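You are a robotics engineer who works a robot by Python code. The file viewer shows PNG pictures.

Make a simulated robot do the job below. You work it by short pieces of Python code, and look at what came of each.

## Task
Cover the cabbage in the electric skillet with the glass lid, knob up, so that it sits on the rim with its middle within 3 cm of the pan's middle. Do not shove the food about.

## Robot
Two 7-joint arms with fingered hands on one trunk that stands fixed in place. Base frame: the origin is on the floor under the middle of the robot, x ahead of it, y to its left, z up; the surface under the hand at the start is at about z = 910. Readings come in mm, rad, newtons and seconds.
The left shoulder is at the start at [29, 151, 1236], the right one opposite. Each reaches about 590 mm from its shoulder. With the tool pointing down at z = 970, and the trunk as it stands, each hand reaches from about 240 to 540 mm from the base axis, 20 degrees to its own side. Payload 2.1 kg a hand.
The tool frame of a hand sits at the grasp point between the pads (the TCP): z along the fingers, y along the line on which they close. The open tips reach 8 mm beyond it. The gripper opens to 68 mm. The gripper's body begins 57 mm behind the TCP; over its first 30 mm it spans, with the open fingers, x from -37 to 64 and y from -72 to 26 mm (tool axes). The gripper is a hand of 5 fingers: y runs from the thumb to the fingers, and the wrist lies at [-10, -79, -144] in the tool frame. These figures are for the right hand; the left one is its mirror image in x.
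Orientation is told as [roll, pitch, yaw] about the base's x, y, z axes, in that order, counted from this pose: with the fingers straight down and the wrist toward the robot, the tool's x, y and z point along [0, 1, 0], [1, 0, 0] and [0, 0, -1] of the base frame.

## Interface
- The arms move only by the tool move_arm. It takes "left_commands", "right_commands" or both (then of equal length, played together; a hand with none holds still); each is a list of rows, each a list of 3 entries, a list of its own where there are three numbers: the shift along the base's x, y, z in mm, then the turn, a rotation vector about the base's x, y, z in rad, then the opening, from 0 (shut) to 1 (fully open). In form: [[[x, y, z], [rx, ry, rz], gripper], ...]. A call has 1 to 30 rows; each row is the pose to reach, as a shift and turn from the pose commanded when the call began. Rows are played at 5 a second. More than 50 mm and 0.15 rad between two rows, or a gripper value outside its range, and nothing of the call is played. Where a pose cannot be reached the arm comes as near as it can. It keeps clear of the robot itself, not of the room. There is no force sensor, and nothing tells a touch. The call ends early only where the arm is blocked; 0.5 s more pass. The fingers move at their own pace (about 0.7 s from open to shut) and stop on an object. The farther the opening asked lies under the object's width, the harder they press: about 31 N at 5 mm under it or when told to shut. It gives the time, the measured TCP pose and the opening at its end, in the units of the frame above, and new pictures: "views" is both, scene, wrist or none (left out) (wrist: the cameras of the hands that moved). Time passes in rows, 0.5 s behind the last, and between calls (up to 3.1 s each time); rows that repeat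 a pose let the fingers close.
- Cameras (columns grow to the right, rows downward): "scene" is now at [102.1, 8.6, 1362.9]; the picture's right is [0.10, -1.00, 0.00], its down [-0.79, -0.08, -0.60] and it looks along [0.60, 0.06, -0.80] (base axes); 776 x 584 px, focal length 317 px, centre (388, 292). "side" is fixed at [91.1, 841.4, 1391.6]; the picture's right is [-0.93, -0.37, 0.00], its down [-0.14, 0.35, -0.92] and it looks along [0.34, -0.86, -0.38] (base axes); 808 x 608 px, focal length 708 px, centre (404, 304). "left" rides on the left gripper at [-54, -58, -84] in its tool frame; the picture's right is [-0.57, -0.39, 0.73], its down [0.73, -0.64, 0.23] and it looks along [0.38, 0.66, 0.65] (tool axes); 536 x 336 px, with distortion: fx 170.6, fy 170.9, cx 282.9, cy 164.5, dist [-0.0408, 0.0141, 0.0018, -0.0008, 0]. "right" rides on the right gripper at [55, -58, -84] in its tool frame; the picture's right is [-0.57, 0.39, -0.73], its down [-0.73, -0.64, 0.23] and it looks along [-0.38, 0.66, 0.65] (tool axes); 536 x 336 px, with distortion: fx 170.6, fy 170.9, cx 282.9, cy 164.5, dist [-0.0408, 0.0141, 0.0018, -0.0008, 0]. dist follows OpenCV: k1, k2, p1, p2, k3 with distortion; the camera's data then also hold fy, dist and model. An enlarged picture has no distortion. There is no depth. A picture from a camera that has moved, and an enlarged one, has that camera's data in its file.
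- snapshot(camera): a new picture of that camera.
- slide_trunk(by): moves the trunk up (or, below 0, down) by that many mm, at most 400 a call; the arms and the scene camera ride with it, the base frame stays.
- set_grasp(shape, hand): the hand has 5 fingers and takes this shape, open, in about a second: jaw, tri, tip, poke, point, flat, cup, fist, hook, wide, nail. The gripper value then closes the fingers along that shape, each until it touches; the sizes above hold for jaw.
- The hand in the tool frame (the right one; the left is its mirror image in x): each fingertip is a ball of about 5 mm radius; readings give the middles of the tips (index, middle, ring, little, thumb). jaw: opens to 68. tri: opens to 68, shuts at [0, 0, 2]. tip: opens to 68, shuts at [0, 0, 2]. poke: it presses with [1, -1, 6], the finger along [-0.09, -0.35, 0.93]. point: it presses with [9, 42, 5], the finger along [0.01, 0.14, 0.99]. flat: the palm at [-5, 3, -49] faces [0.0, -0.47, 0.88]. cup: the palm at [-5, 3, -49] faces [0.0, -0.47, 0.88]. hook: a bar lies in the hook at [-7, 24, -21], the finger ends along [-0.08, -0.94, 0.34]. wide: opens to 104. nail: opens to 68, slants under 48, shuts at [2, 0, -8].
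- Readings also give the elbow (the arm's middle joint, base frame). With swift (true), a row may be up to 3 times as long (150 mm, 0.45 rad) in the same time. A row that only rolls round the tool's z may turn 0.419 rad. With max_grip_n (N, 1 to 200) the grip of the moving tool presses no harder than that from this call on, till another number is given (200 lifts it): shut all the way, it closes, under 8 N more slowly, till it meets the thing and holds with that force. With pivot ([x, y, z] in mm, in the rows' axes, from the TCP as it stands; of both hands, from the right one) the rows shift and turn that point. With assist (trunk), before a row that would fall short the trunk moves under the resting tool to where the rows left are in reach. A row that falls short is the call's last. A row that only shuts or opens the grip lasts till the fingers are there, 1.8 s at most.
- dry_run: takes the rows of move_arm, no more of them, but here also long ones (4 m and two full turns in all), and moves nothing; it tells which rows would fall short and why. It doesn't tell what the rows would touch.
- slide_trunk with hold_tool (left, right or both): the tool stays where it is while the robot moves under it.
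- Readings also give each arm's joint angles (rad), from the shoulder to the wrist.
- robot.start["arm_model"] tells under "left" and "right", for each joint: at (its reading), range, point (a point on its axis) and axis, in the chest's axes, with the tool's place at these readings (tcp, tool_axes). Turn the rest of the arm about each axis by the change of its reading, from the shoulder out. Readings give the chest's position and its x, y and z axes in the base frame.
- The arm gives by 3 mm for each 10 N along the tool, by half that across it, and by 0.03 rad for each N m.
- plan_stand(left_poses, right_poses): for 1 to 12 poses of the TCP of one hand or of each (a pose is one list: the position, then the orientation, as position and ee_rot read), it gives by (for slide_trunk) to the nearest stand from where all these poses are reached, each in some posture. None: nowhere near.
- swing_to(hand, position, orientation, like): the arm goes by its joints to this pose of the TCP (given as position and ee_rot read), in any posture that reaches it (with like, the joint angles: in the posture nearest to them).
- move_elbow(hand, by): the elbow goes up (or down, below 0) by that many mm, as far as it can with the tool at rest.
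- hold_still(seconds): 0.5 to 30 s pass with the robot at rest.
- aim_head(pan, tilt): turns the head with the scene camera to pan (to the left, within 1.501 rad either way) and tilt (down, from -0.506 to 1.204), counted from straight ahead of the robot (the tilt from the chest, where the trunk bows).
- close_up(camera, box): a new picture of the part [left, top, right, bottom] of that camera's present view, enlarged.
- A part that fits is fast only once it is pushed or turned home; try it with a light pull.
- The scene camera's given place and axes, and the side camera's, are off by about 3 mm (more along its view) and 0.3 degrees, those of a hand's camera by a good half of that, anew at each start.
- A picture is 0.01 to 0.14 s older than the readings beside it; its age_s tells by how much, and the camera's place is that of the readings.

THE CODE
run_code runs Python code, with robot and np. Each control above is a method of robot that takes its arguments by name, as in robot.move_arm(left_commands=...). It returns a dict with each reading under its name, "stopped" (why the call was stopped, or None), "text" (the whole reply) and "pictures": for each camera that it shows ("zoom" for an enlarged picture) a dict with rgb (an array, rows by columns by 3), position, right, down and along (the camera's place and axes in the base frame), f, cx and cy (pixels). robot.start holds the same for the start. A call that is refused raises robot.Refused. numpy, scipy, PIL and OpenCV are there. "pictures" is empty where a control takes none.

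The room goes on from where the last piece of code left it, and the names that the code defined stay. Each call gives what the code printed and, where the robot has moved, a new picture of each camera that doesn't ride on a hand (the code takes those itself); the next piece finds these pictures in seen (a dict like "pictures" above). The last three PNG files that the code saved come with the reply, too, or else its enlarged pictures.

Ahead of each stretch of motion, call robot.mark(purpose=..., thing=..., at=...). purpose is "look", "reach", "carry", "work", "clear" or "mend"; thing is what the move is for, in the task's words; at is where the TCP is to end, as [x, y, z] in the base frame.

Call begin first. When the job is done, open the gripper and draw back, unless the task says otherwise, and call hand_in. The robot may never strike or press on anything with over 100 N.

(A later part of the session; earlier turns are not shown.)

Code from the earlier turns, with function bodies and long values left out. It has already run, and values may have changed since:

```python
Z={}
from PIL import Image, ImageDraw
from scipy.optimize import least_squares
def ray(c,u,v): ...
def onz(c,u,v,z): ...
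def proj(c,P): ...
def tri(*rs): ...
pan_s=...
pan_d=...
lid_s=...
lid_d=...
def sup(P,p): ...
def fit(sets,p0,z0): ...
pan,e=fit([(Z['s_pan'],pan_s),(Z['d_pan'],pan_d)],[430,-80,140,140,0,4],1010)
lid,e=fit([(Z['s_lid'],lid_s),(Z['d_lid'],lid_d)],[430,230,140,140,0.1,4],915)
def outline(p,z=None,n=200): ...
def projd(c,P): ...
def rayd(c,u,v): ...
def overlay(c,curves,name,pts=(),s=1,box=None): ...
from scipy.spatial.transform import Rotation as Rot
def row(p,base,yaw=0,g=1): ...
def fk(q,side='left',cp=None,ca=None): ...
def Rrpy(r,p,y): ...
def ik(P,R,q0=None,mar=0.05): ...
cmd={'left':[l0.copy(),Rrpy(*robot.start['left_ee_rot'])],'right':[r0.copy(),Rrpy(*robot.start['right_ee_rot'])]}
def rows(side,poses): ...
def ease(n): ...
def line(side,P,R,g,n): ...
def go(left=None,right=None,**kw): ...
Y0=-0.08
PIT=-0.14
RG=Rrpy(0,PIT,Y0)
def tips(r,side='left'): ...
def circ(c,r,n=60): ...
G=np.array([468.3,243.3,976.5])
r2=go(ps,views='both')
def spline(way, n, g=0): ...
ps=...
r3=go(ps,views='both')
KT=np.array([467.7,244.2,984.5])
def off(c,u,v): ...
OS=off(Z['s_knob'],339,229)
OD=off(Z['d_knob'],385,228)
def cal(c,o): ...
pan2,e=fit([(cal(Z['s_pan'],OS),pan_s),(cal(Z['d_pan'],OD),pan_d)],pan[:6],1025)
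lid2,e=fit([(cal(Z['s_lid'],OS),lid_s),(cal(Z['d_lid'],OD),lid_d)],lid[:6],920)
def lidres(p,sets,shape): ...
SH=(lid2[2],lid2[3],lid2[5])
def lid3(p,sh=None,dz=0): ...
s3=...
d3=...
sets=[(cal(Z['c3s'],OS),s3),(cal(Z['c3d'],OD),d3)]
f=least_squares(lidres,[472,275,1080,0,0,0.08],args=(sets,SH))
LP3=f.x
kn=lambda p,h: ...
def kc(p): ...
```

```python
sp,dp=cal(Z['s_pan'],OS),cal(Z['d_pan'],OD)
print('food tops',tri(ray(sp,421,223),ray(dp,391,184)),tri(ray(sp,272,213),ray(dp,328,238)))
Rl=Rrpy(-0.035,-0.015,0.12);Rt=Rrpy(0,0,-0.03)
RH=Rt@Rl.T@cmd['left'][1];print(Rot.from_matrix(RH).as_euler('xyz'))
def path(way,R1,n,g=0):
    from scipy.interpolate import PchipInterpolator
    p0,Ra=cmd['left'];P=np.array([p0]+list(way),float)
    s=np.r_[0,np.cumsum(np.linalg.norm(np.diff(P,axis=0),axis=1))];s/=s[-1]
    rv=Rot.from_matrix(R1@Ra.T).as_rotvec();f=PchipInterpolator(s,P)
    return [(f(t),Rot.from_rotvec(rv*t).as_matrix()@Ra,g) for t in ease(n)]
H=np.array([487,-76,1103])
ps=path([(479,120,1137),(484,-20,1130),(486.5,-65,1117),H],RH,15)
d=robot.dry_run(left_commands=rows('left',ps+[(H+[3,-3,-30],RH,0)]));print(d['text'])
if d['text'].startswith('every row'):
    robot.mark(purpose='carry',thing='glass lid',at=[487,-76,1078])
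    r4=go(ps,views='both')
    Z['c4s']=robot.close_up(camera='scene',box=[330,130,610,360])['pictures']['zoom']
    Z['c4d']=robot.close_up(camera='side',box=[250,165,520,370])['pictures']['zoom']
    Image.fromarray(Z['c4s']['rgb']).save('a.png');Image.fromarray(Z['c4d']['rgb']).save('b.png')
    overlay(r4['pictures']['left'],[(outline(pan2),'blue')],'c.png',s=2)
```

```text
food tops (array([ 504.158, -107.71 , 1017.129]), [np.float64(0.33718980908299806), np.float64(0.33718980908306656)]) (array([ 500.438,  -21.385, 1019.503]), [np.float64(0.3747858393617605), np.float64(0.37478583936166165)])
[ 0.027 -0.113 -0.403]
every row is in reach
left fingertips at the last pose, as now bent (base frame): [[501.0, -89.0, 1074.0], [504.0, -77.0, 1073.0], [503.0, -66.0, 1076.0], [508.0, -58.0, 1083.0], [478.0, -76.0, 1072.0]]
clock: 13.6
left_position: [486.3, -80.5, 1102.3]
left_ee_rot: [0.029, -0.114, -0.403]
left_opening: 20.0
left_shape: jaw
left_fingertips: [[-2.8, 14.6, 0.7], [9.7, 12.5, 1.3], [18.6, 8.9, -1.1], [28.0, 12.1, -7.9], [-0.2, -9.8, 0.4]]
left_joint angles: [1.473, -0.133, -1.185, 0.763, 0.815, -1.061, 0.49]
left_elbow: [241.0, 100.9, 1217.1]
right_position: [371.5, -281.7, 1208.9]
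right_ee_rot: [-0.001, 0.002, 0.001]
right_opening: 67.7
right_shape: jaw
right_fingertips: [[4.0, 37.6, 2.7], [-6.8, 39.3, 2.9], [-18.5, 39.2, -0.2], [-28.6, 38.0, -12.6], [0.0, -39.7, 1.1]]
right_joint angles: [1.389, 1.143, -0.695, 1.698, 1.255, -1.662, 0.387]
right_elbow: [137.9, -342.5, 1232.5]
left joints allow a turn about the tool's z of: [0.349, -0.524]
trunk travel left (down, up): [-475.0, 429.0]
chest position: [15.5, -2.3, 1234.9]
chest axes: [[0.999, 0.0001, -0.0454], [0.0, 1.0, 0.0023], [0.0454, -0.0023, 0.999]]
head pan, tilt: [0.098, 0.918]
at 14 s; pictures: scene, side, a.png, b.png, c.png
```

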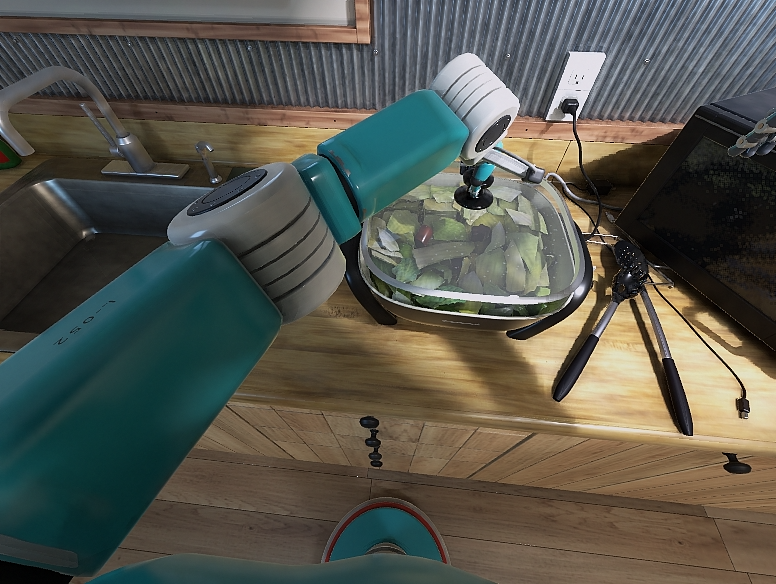

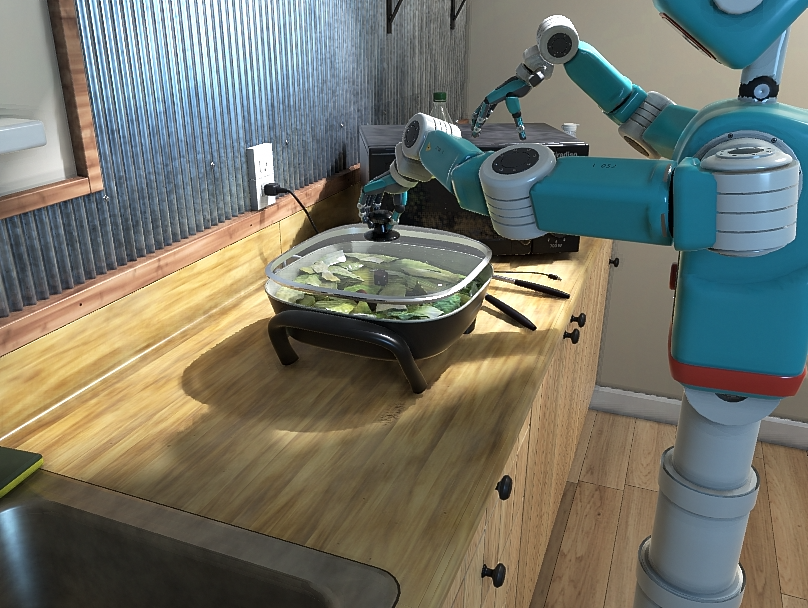

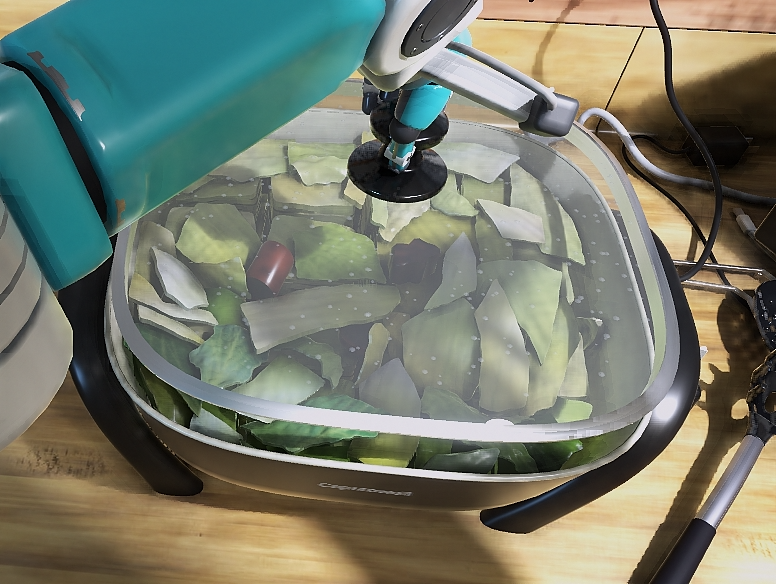

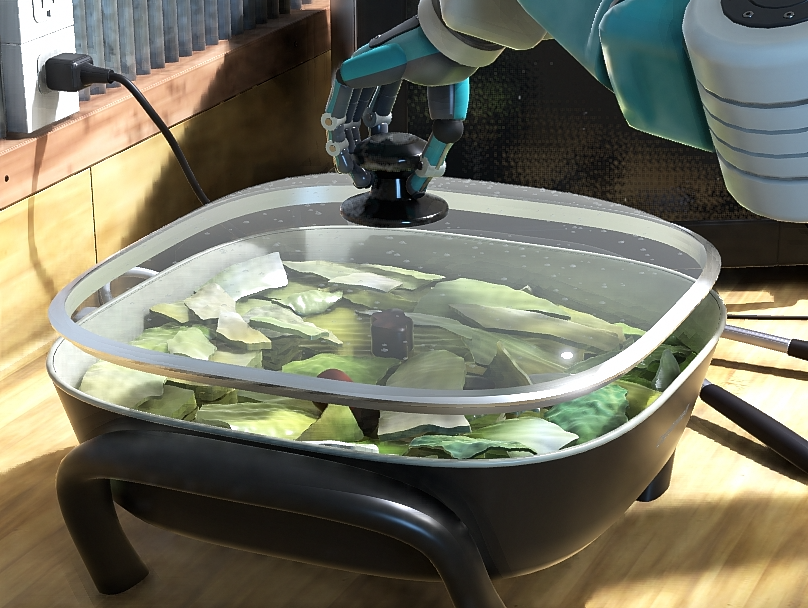

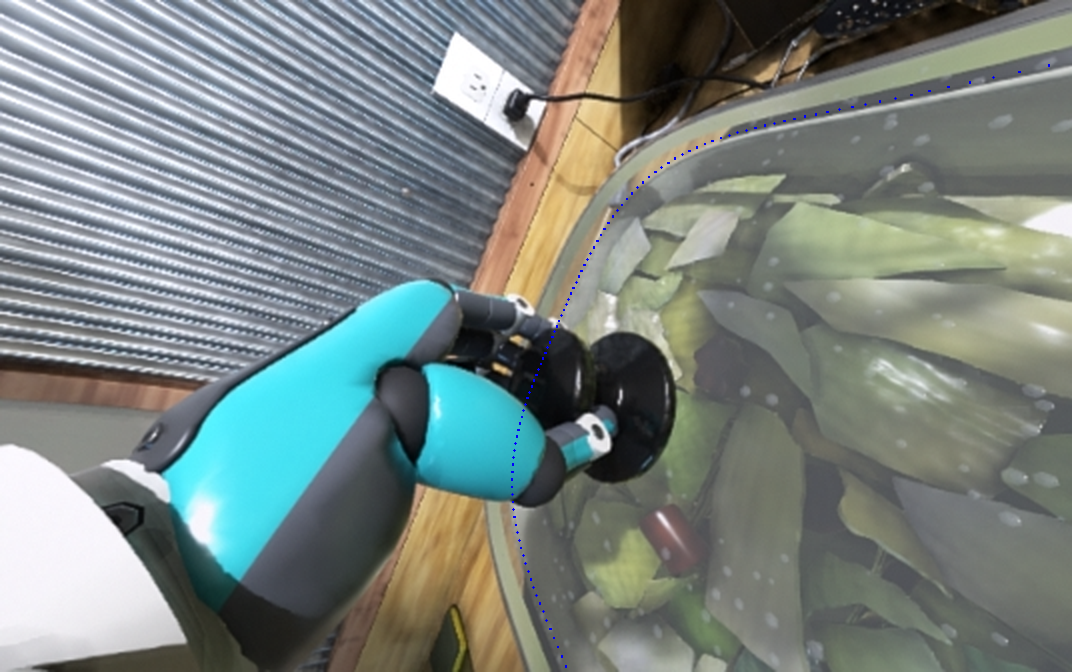

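```python
s4=[(118,240),(112,280),(113,315),(128,350),(160,377),(210,401),(280,421),(360,432),(440,440),(520,443),(580,439),(630,424),(662,398),(678,360),(677,318),(666,275),(650,228),(630,183),(606,147),(585,127)]
d4=[(49,315),(58,292),(90,268),(140,238),(200,207),(630,208),(680,227),(710,244),(721,264),(712,290),(685,323),(650,354),(610,383),(560,404),(500,414),(440,415),(370,409),(290,399),(210,387),(140,373),(85,353),(57,334)]
c4s,c4d=cal(Z['c4s'],OS),cal(Z['c4d'],OD)
print('knob base',tri(ray(c4s,397,170),ray(c4d,394,208)))
f=least_squares(lidres,[488,-80,1052,0,0,-0.03],args=([(c4s,s4),(c4d,d4)],SH));print(f.x,np.std(f.fun));LP4=f.x
for s in[(c4s,s4),(c4d,d4)]:
    g=least_squares(lidres,LP4,args=([s],SH));print(g.x,np.std(g.fun))
    g=least_squares(lambda q:lidres(np.r_[q[:2],LP4[2],q[2:]],[s],SH),np.r_[LP4[:2],LP4[3:]]);print(' z fixed',g.x,np.std(g.fun))
for c,pts in[(sp,pan_s),(dp,pan_d)]:
    P=np.array([onz(c,u,v,pan2[6]) for u,v in pts]);r=least_squares(lambda q:sup(P,q),pan2[:6]);print('pan',r.x)
overlay(c4s,[(lid3(LP4),'red'),(outline(pan2),'blue')]+kc(LP4),'a.png');overlay(c4d,[(lid3(LP4),'red'),(outline(pan2),'blue')]+kc(LP4),'b.png')
overlay(r4['pictures']['left'],[(lid3(LP4),'red'),(outline(pan2),'blue')]+kc(LP4),'c.png',s=2)
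```

```text
knob base (array([ 490.476,  -81.533, 1086.342]), [np.float64(0.16391091952194814), np.float64(0.16391091952217118)])
[ 489.891  -80.216 1049.09    -0.03    -0.005   -0.031] 1.7629628712053123
[ 486.472  -80.782 1051.982   -0.004    0.003   -0.031] 0.7237861366436709
 z fixed [487.881 -81.456  -0.019   0.009  -0.049] 0.8637868584644486
[ 490.853  -80.897 1049.026   -0.033   -0.006   -0.03 ] 1.641736628691828
 z fixed [490.777 -80.72   -0.033  -0.005  -0.03 ] 1.6420466333071866
pan [488.448 -78.905 157.232 155.758  -0.029   3.317]
pan [489.181 -78.98  155.872 157.732  -0.033   3.224]
at 14 s; pictures: a.png, b.png, c.png
```

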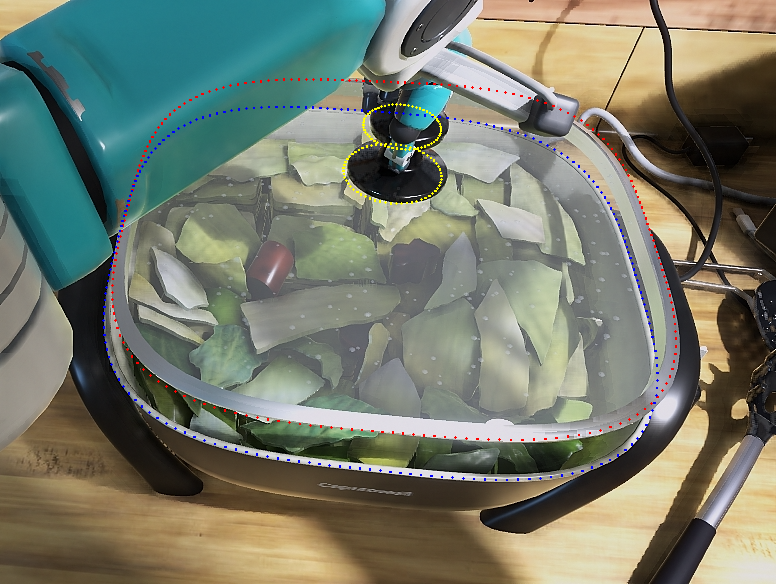

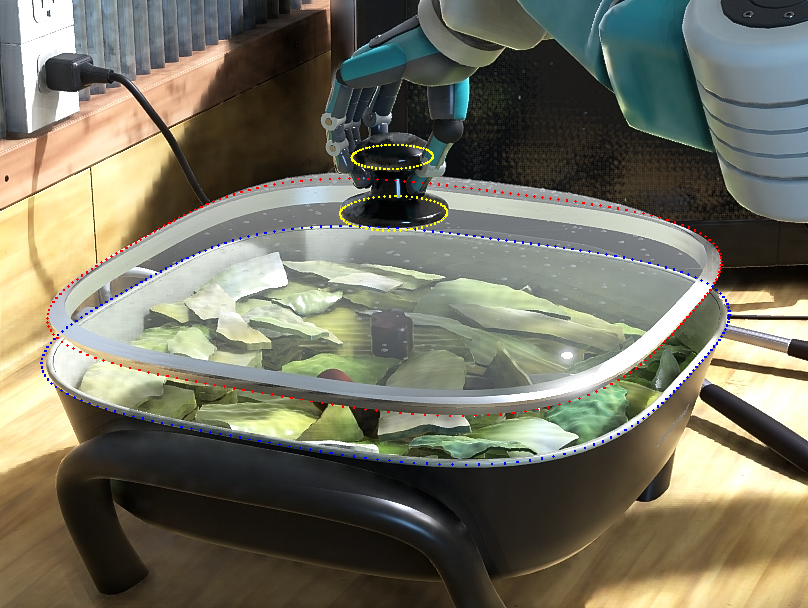

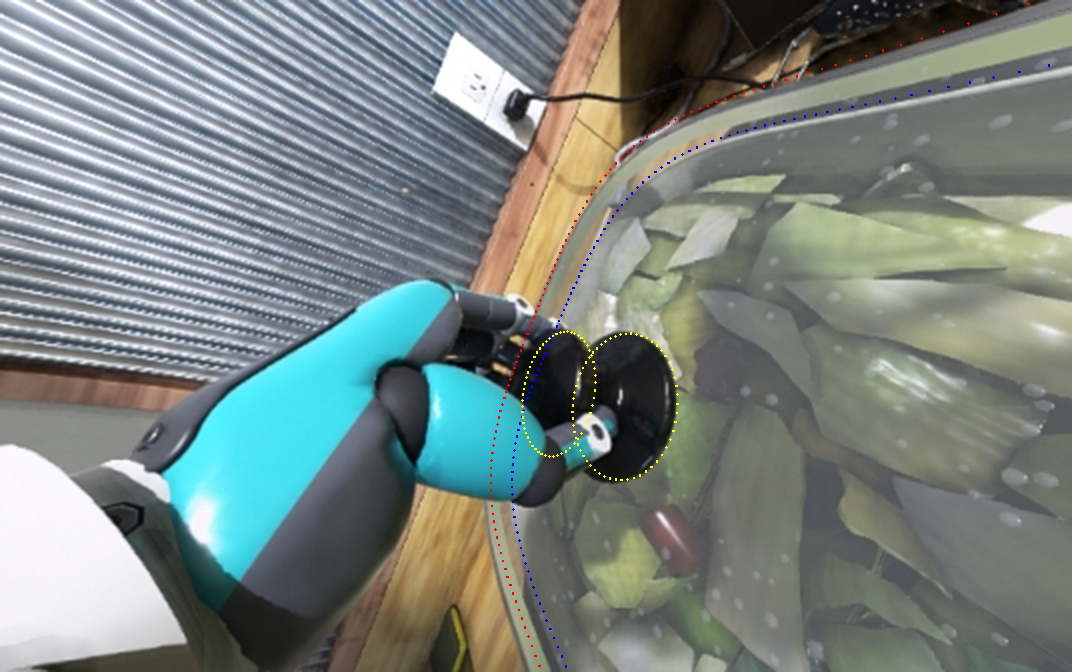

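```python
PL=np.array([485.8,-73.7,1077.5])
robot.mark(purpose='carry',thing='glass lid',at=PL.tolist())
ps=[(np.array([486.4,-74.8,1099]),RH,0),(np.array([485.8,-73.7,1092]),RH,0),(np.array([485.8,-73.7,1085]),RH,0),(np.array([485.8,-73.7,1080]),RH,0),(PL,RH,0)]
r5=go(ps,views='both')
Z['c5s']=robot.close_up(camera='scene',box=[330,130,610,360])['pictures']['zoom']
Z['c5d']=robot.close_up(camera='side',box=[250,165,520,370])['pictures']['zoom']
Image.fromarray(Z['c5s']['rgb']).save('a.png');Image.fromarray(Z['c5d']['rgb']).save('b.png')
overlay(r5['pictures']['left'],[],'c.png',s=2)
```

```text
clock: 14.9
left_position: [485.3, -76.0, 1079.3]
left_ee_rot: [0.03, -0.118, -0.404]
left_opening: 20.0
left_shape: jaw
left_fingertips: [[-2.8, 14.6, 0.7], [9.7, 12.5, 1.3], [18.6, 8.9, -1.1], [28.0, 12.1, -7.9], [-0.2, -9.8, 0.4]]
left_joint angles: [1.463, -0.099, -1.356, 0.778, 0.899, -0.958, 0.564]
left_elbow: [241.1, 105.7, 1207.1]
right_position: [371.6, -281.3, 1209.7]
right_ee_rot: [-0.001, 0.002, 0.001]
right_opening: 67.7
right_shape: jaw
right_fingertips: [[4.0, 37.6, 2.7], [-6.8, 39.3, 2.9], [-18.5, 39.2, -0.2], [-28.6, 38.0, -12.6], [0.0, -39.7, 1.1]]
right_joint angles: [1.375, 1.148, -0.696, 1.702, 1.253, -1.648, 0.389]
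right_elbow: [134.3, -341.6, 1231.7]
left joints allow a turn about the tool's z of: [0.349, -0.524]
trunk travel left (down, up): [-475.0, 429.0]
chest position: [15.4, -2.3, 1237.5]
chest axes: [[0.999, 0.0001, -0.0437], [0.0, 1.0, 0.0022], [0.0437, -0.0022, 0.999]]
head pan, tilt: [0.098, 0.918]
at 15 s; pictures: scene, side, a.png, b.png, c.png
```

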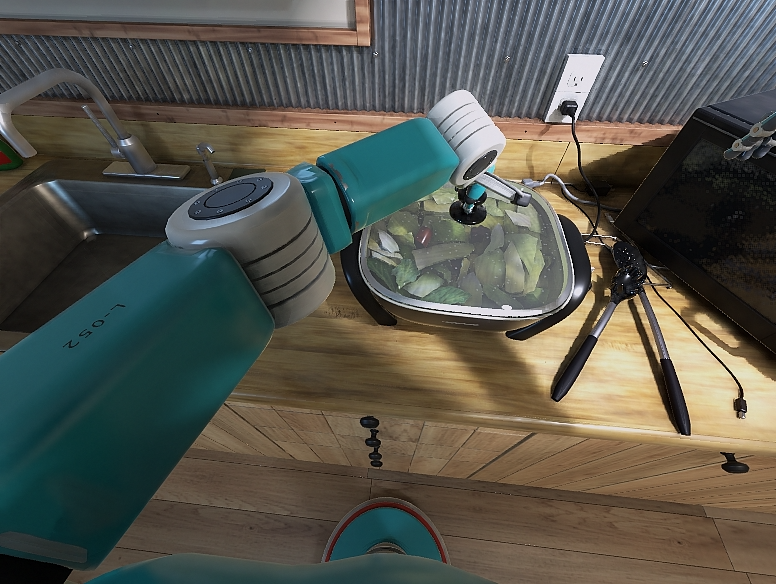

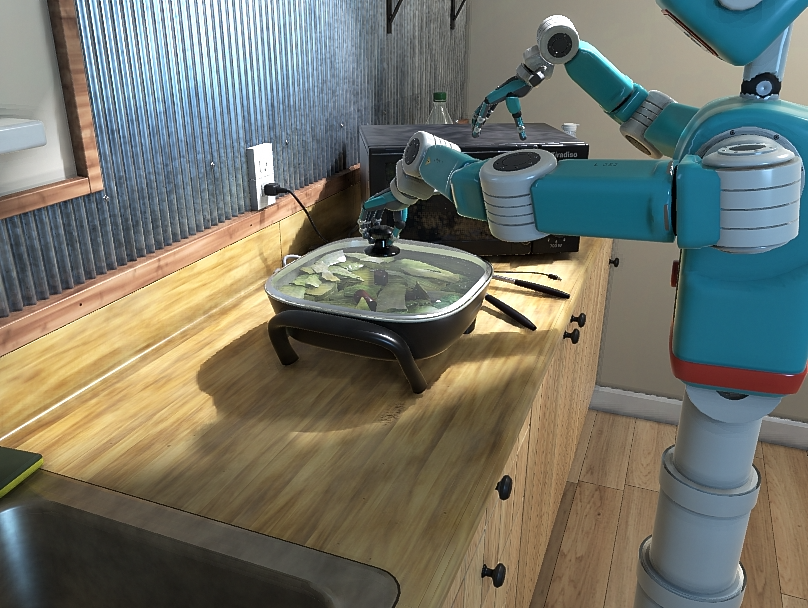

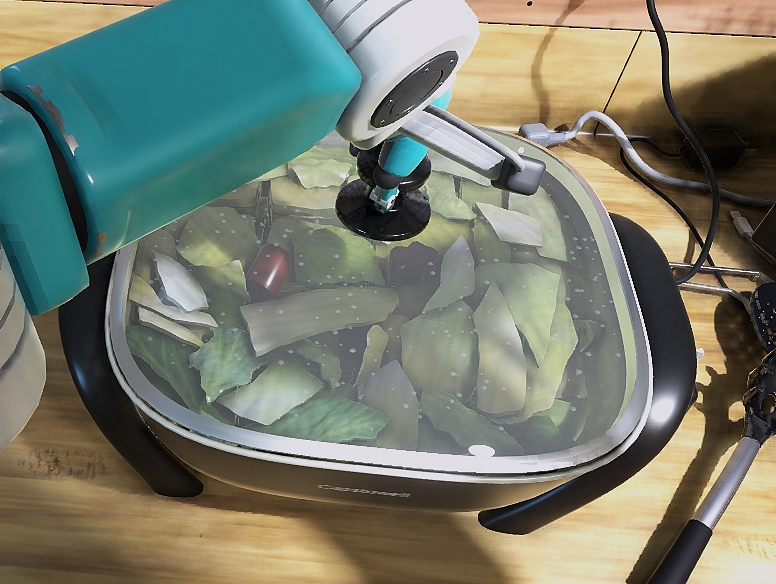

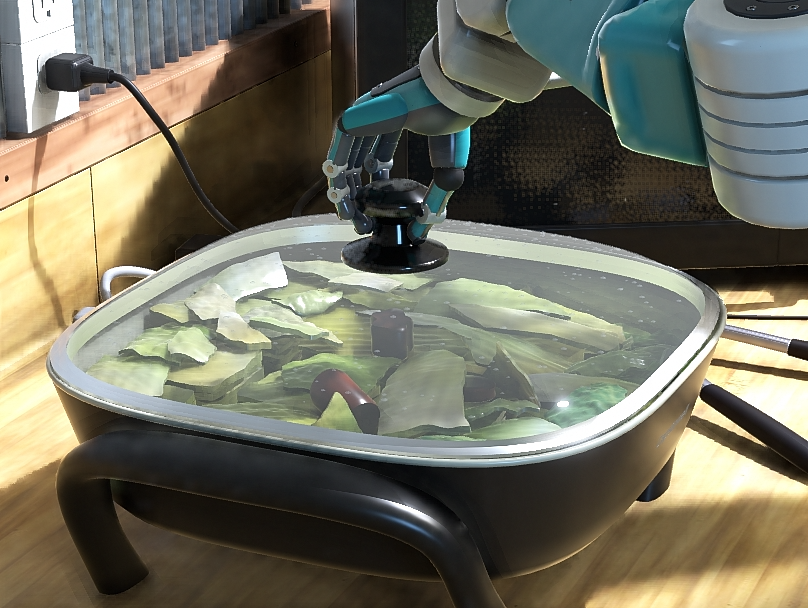

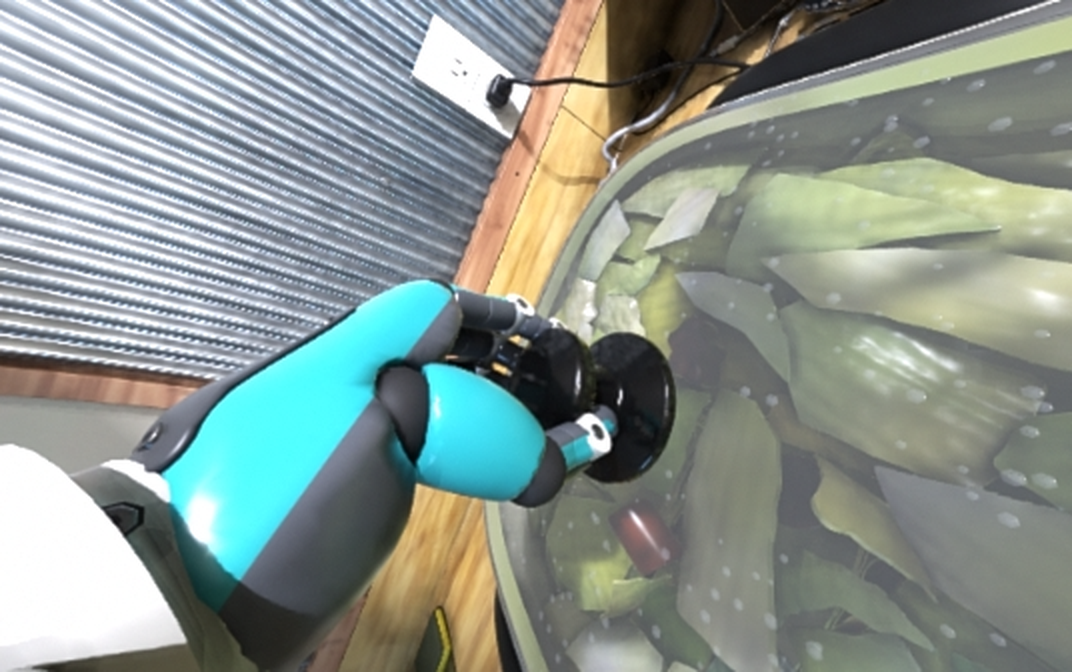

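```python
a=robot.close_up(camera='side',box=[255,240,395,345])['pictures']['zoom']
b=robot.close_up(camera='side',box=[370,240,510,345])['pictures']['zoom']
c=robot.close_up(camera='scene',box=[450,240,590,345])['pictures']['zoom']
print('knob base',tri(ray(cal(Z['c5s'],OS),384,209),ray(cal(Z['c5d'],OD),394,255)))
```

```text
knob base (array([ 490.104,  -79.943, 1062.319]), [np.float64(0.159088179901816), np.float64(0.15908817990186475)])
at 15 s; pictures: 050_zoom.png, 051_zoom.png, 052_zoom.png
```

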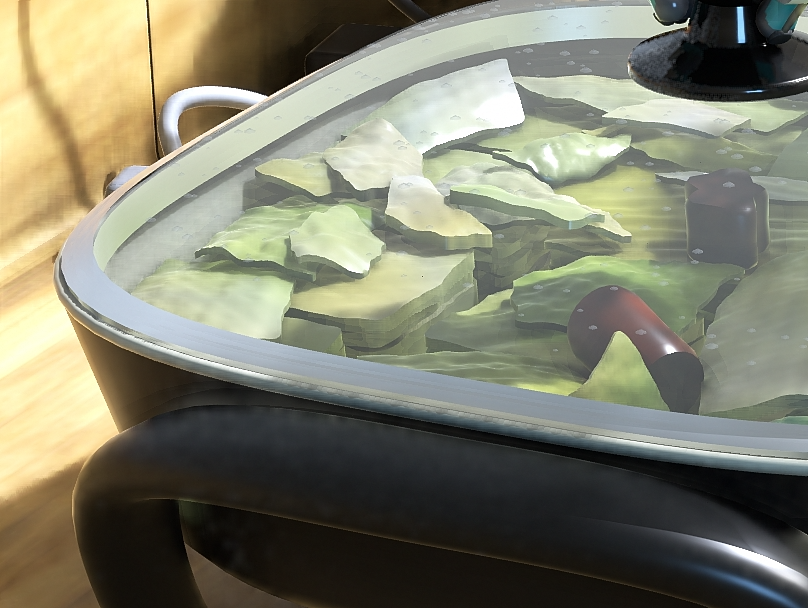

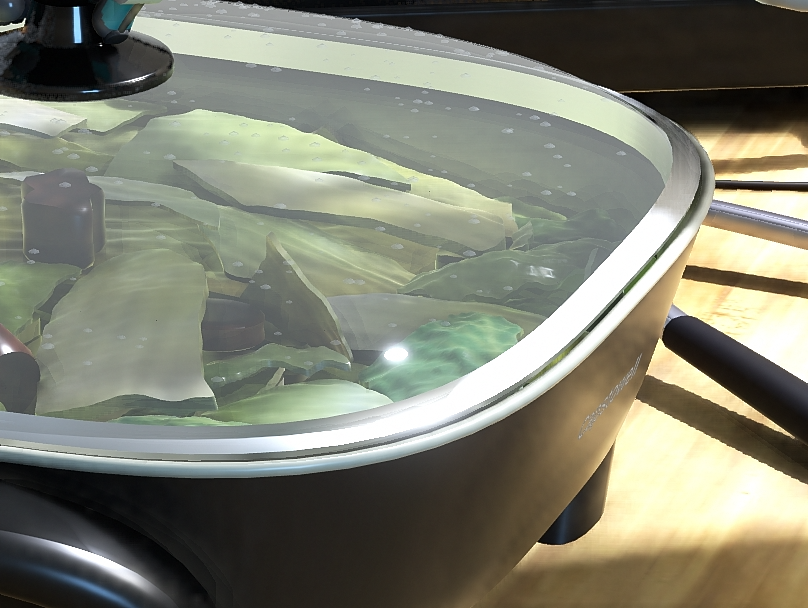

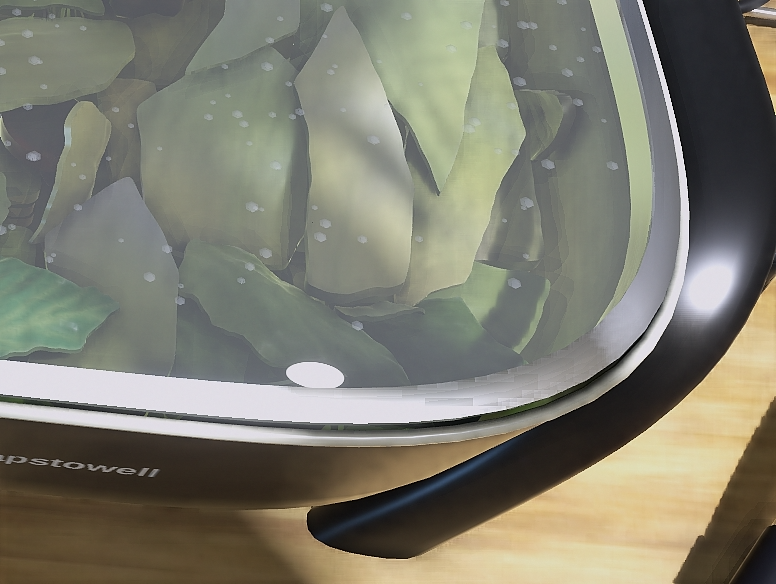

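```python
PL2=np.array([484.3,-73.5,1073])
robot.mark(purpose='carry',thing='glass lid',at=PL2.tolist())
r6=go([(np.array([484.6,-73.5,1075]),RH,0),(PL2,RH,0)],views='none')
E=np.array([410,90,1200]);RE=Rrpy(0,-0.08,-0.15)
robot.mark(purpose='clear',thing='glass lid',at=E.tolist())
ps=[(PL2,RH,1)]+path([(483,-73,1100),(476,-66,1135),(450,-10,1178),E],RE,10,g=1)
for p,R,g in ps: print(p)
r7=go(ps,views='both')
Z['e_s']=robot.close_up(camera='scene',box=[330,150,610,360])['pictures']['zoom']
Z['e_d']=robot.close_up(camera='side',box=[250,205,520,400])['pictures']['zoom']
```

```text
clock: 15.8
left_position: [484.8, -76.1, 1078.8]
left_ee_rot: [0.032, -0.119, -0.403]
left_opening: 20.3
left_shape: jaw
left_fingertips: [[-2.6, 16.2, 0.6], [11.0, 13.8, 1.0], [18.6, 8.9, -1.1], [28.0, 12.1, -7.9], [1.4, -9.8, 0.4]]
left_joint angles: [1.497, -0.089, -1.435, 0.791, 0.956, -0.937, 0.597]
left_elbow: [244.8, 106.9, 1211.4]
right_position: [371.9, -281.8, 1209.7]
right_ee_rot: [-0.001, 0.002, 0.001]
right_opening: 67.7
right_shape: jaw
right_fingertips: [[4.0, 37.6, 2.7], [-6.8, 39.3, 2.9], [-18.5, 39.2, -0.2], [-28.6, 38.0, -12.6], [0.0, -39.7, 1.1]]
right_joint angles: [1.382, 1.143, -0.696, 1.696, 1.253, -1.655, 0.386]
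right_elbow: [135.9, -341.4, 1231.2]
left joints allow a turn about the tool's z of: [0.349, -0.524]
trunk travel left (down, up): [-475.0, 429.0]
chest position: [15.0, -3.2, 1235.5]
chest axes: [[0.999, 0.0001, -0.0439], [0.0, 1.0, 0.0025], [0.0439, -0.0025, 0.999]]
head pan, tilt: [0.098, 0.918]
[ 484.3  -73.5 1073. ]
[ 484.211  -73.47  1079.15 ]
[ 483.243  -73.103 1096.756]
[ 478.915  -69.283 1124.538]
[ 469.448  -54.664 1150.945]
[ 455.277  -22.356 1172.664]
[ 441.441   10.062 1185.183]
[ 428.928   40.735 1194.015]
[ 418.836   66.588 1198.594]
[ 412.276   83.903 1199.903]
[ 410.   90. 1200.]
clock: 20.0
left_position: [406.9, 88.4, 1200.1]
left_ee_rot: [0.0, -0.08, -0.153]
left_opening: 66.7
left_shape: jaw
left_fingertips: [[-3.6, 38.6, 1.7], [7.4, 38.8, 3.0], [17.8, 39.0, -0.2], [29.0, 37.1, -11.9], [0.2, -38.7, 0.7]]
left_joint angles: [1.749, 0.703, -1.316, 1.784, 1.166, -1.44, 0.915]
left_elbow: [206.5, 273.1, 1270.9]
right_position: [372.6, -281.4, 1209.0]
right_ee_rot: [-0.001, 0.002, 0.001]
right_opening: 67.7
right_shape: jaw
right_fingertips: [[4.0, 37.6, 2.7], [-6.8, 39.3, 2.9], [-18.5, 39.2, -0.2], [-28.6, 38.0, -12.6], [0.0, -39.7, 1.1]]
right_joint angles: [1.363, 1.15, -0.698, 1.696, 1.251, -1.634, 0.382]
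right_elbow: [131.4, -344.0, 1231.7]
left joints allow a turn about the tool's z of: [1.745, -1.92]
trunk travel left (down, up): [-475.0, 429.0]
chest position: [13.0, -1.4, 1239.6]
chest axes: [[0.9991, 0.0001, -0.0421], [0.0, 1.0, 0.0009], [0.0421, -0.0009, 0.9991]]
head pan, tilt: [0.098, 0.918]
at 20 s; pictures: scene, side, 055_zoom.png, 056_zoom.png
```

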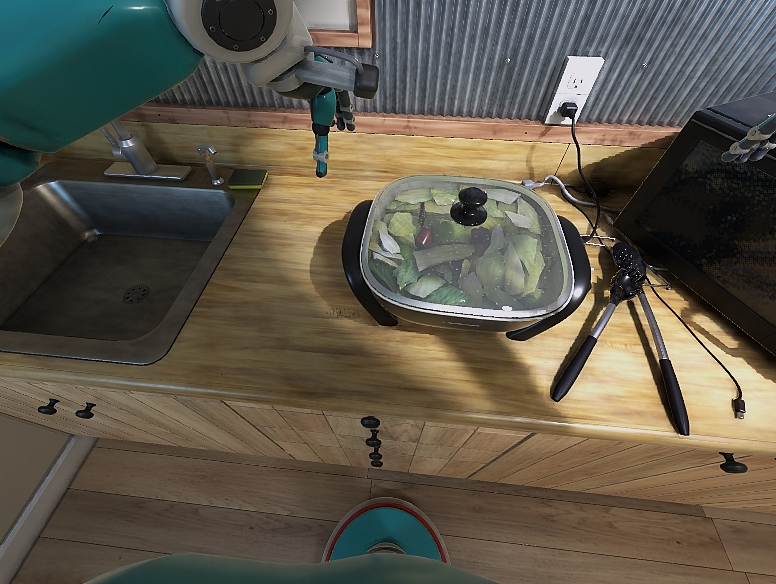

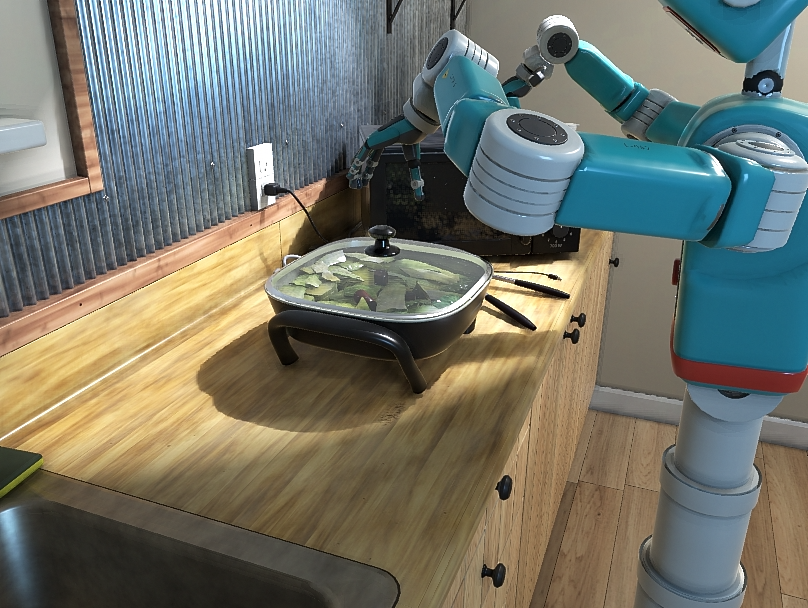

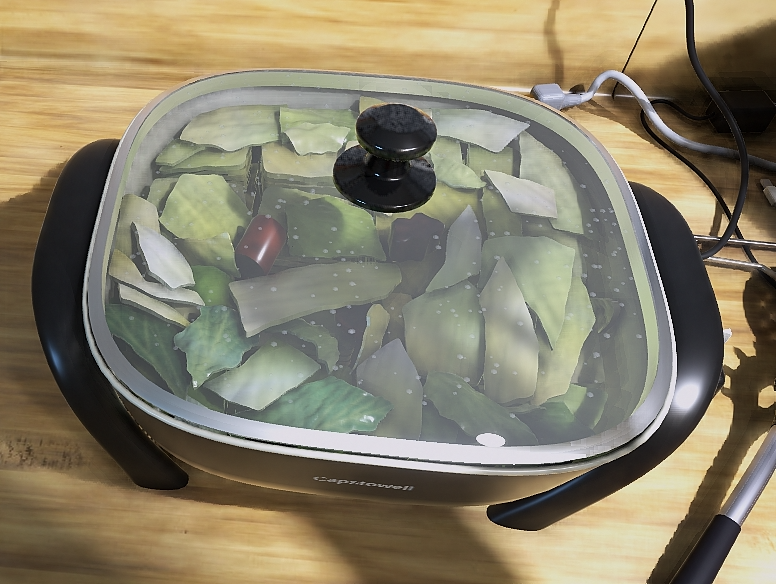

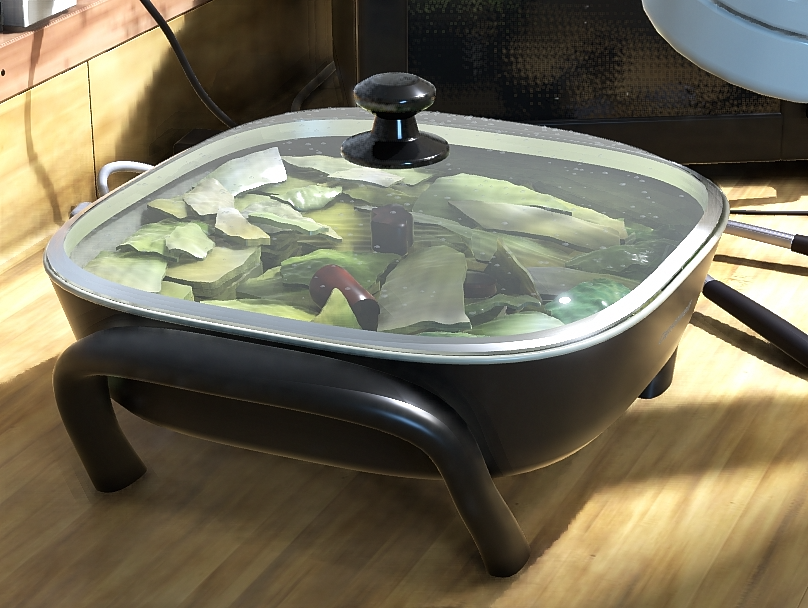

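```python
es,ed=cal(Z['e_s'],OS),cal(Z['e_d'],OD)
kb=tri(ray(es,384,178),ray(ed,394,149));kh=tri(ray(es,396,132),ray(ed,394,95));print(kb,kh,'pan',pan2[:2],'off',kb[0][:2]-pan2[:2])
se=[(300,70),(250,70),(200,77),(160,95),(131,125),(112,165),(97,215),(86,270),(87,315),(101,353),(130,388),(180,418),(250,440),(350,457),(450,465),(530,465),(595,458),(640,435),(667,400),(673,360),(668,310),(654,255),(636,205),(612,160),(582,126),(545,103),(495,88),(440,79),(370,73)]
g=least_squares(lidres,[489,-79,1026,0,0,-0.03],args=([(es,se)],SH));print(g.x,np.std(g.fun))
overlay(es,[(outline(pan2),'blue')],'a.png');overlay(ed,[(outline(pan2),'blue')],'b.png')
```

```text
(array([ 489.548,  -79.218, 1062.759]), [np.float64(0.45609654717207515), np.float64(0.4560965471721766)]) (array([ 489.701,  -79.54 , 1091.053]), [np.float64(0.1736223003591552), np.float64(0.1736223003593645)]) pan [488.819 -78.923] off [ 0.729 -0.295]
[ 483.379  -77.483 1031.131    0.001   -0.002   -0.024] 0.962249088522762
at 20 s; pictures: a.png, b.png
```

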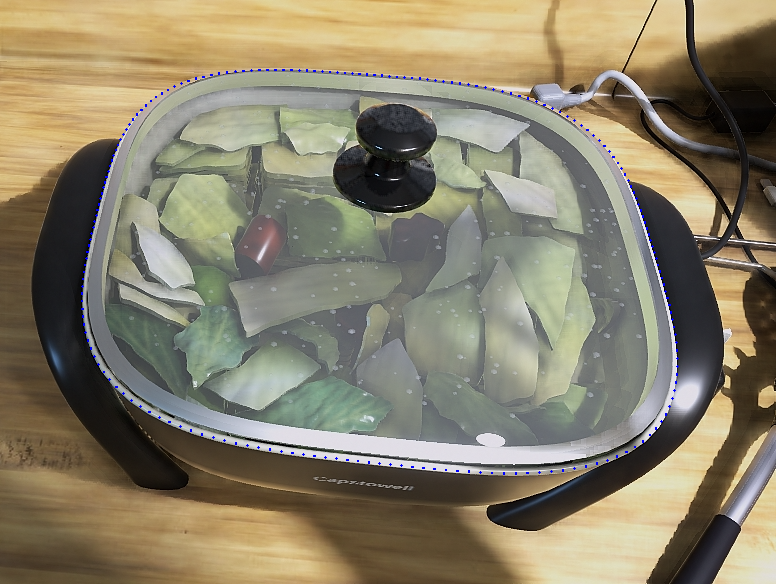

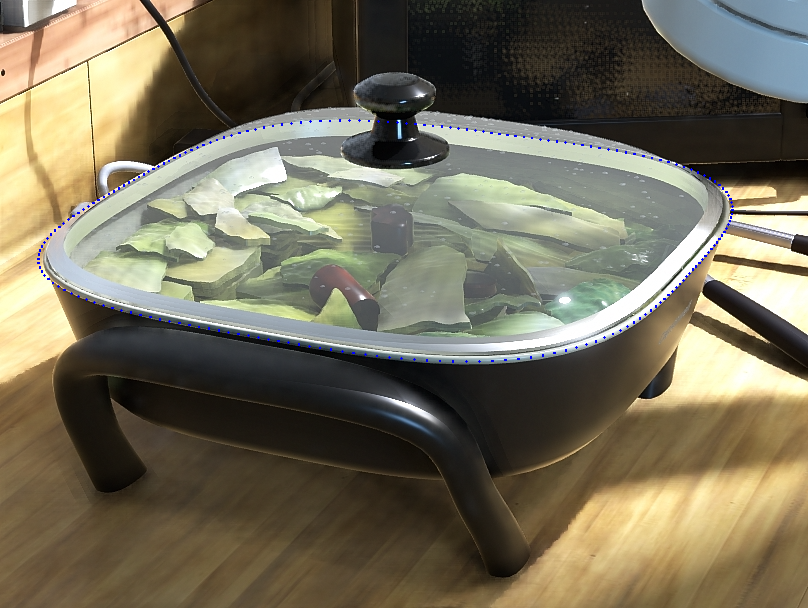

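Request:
hand_in()

```text
Handed in.
```

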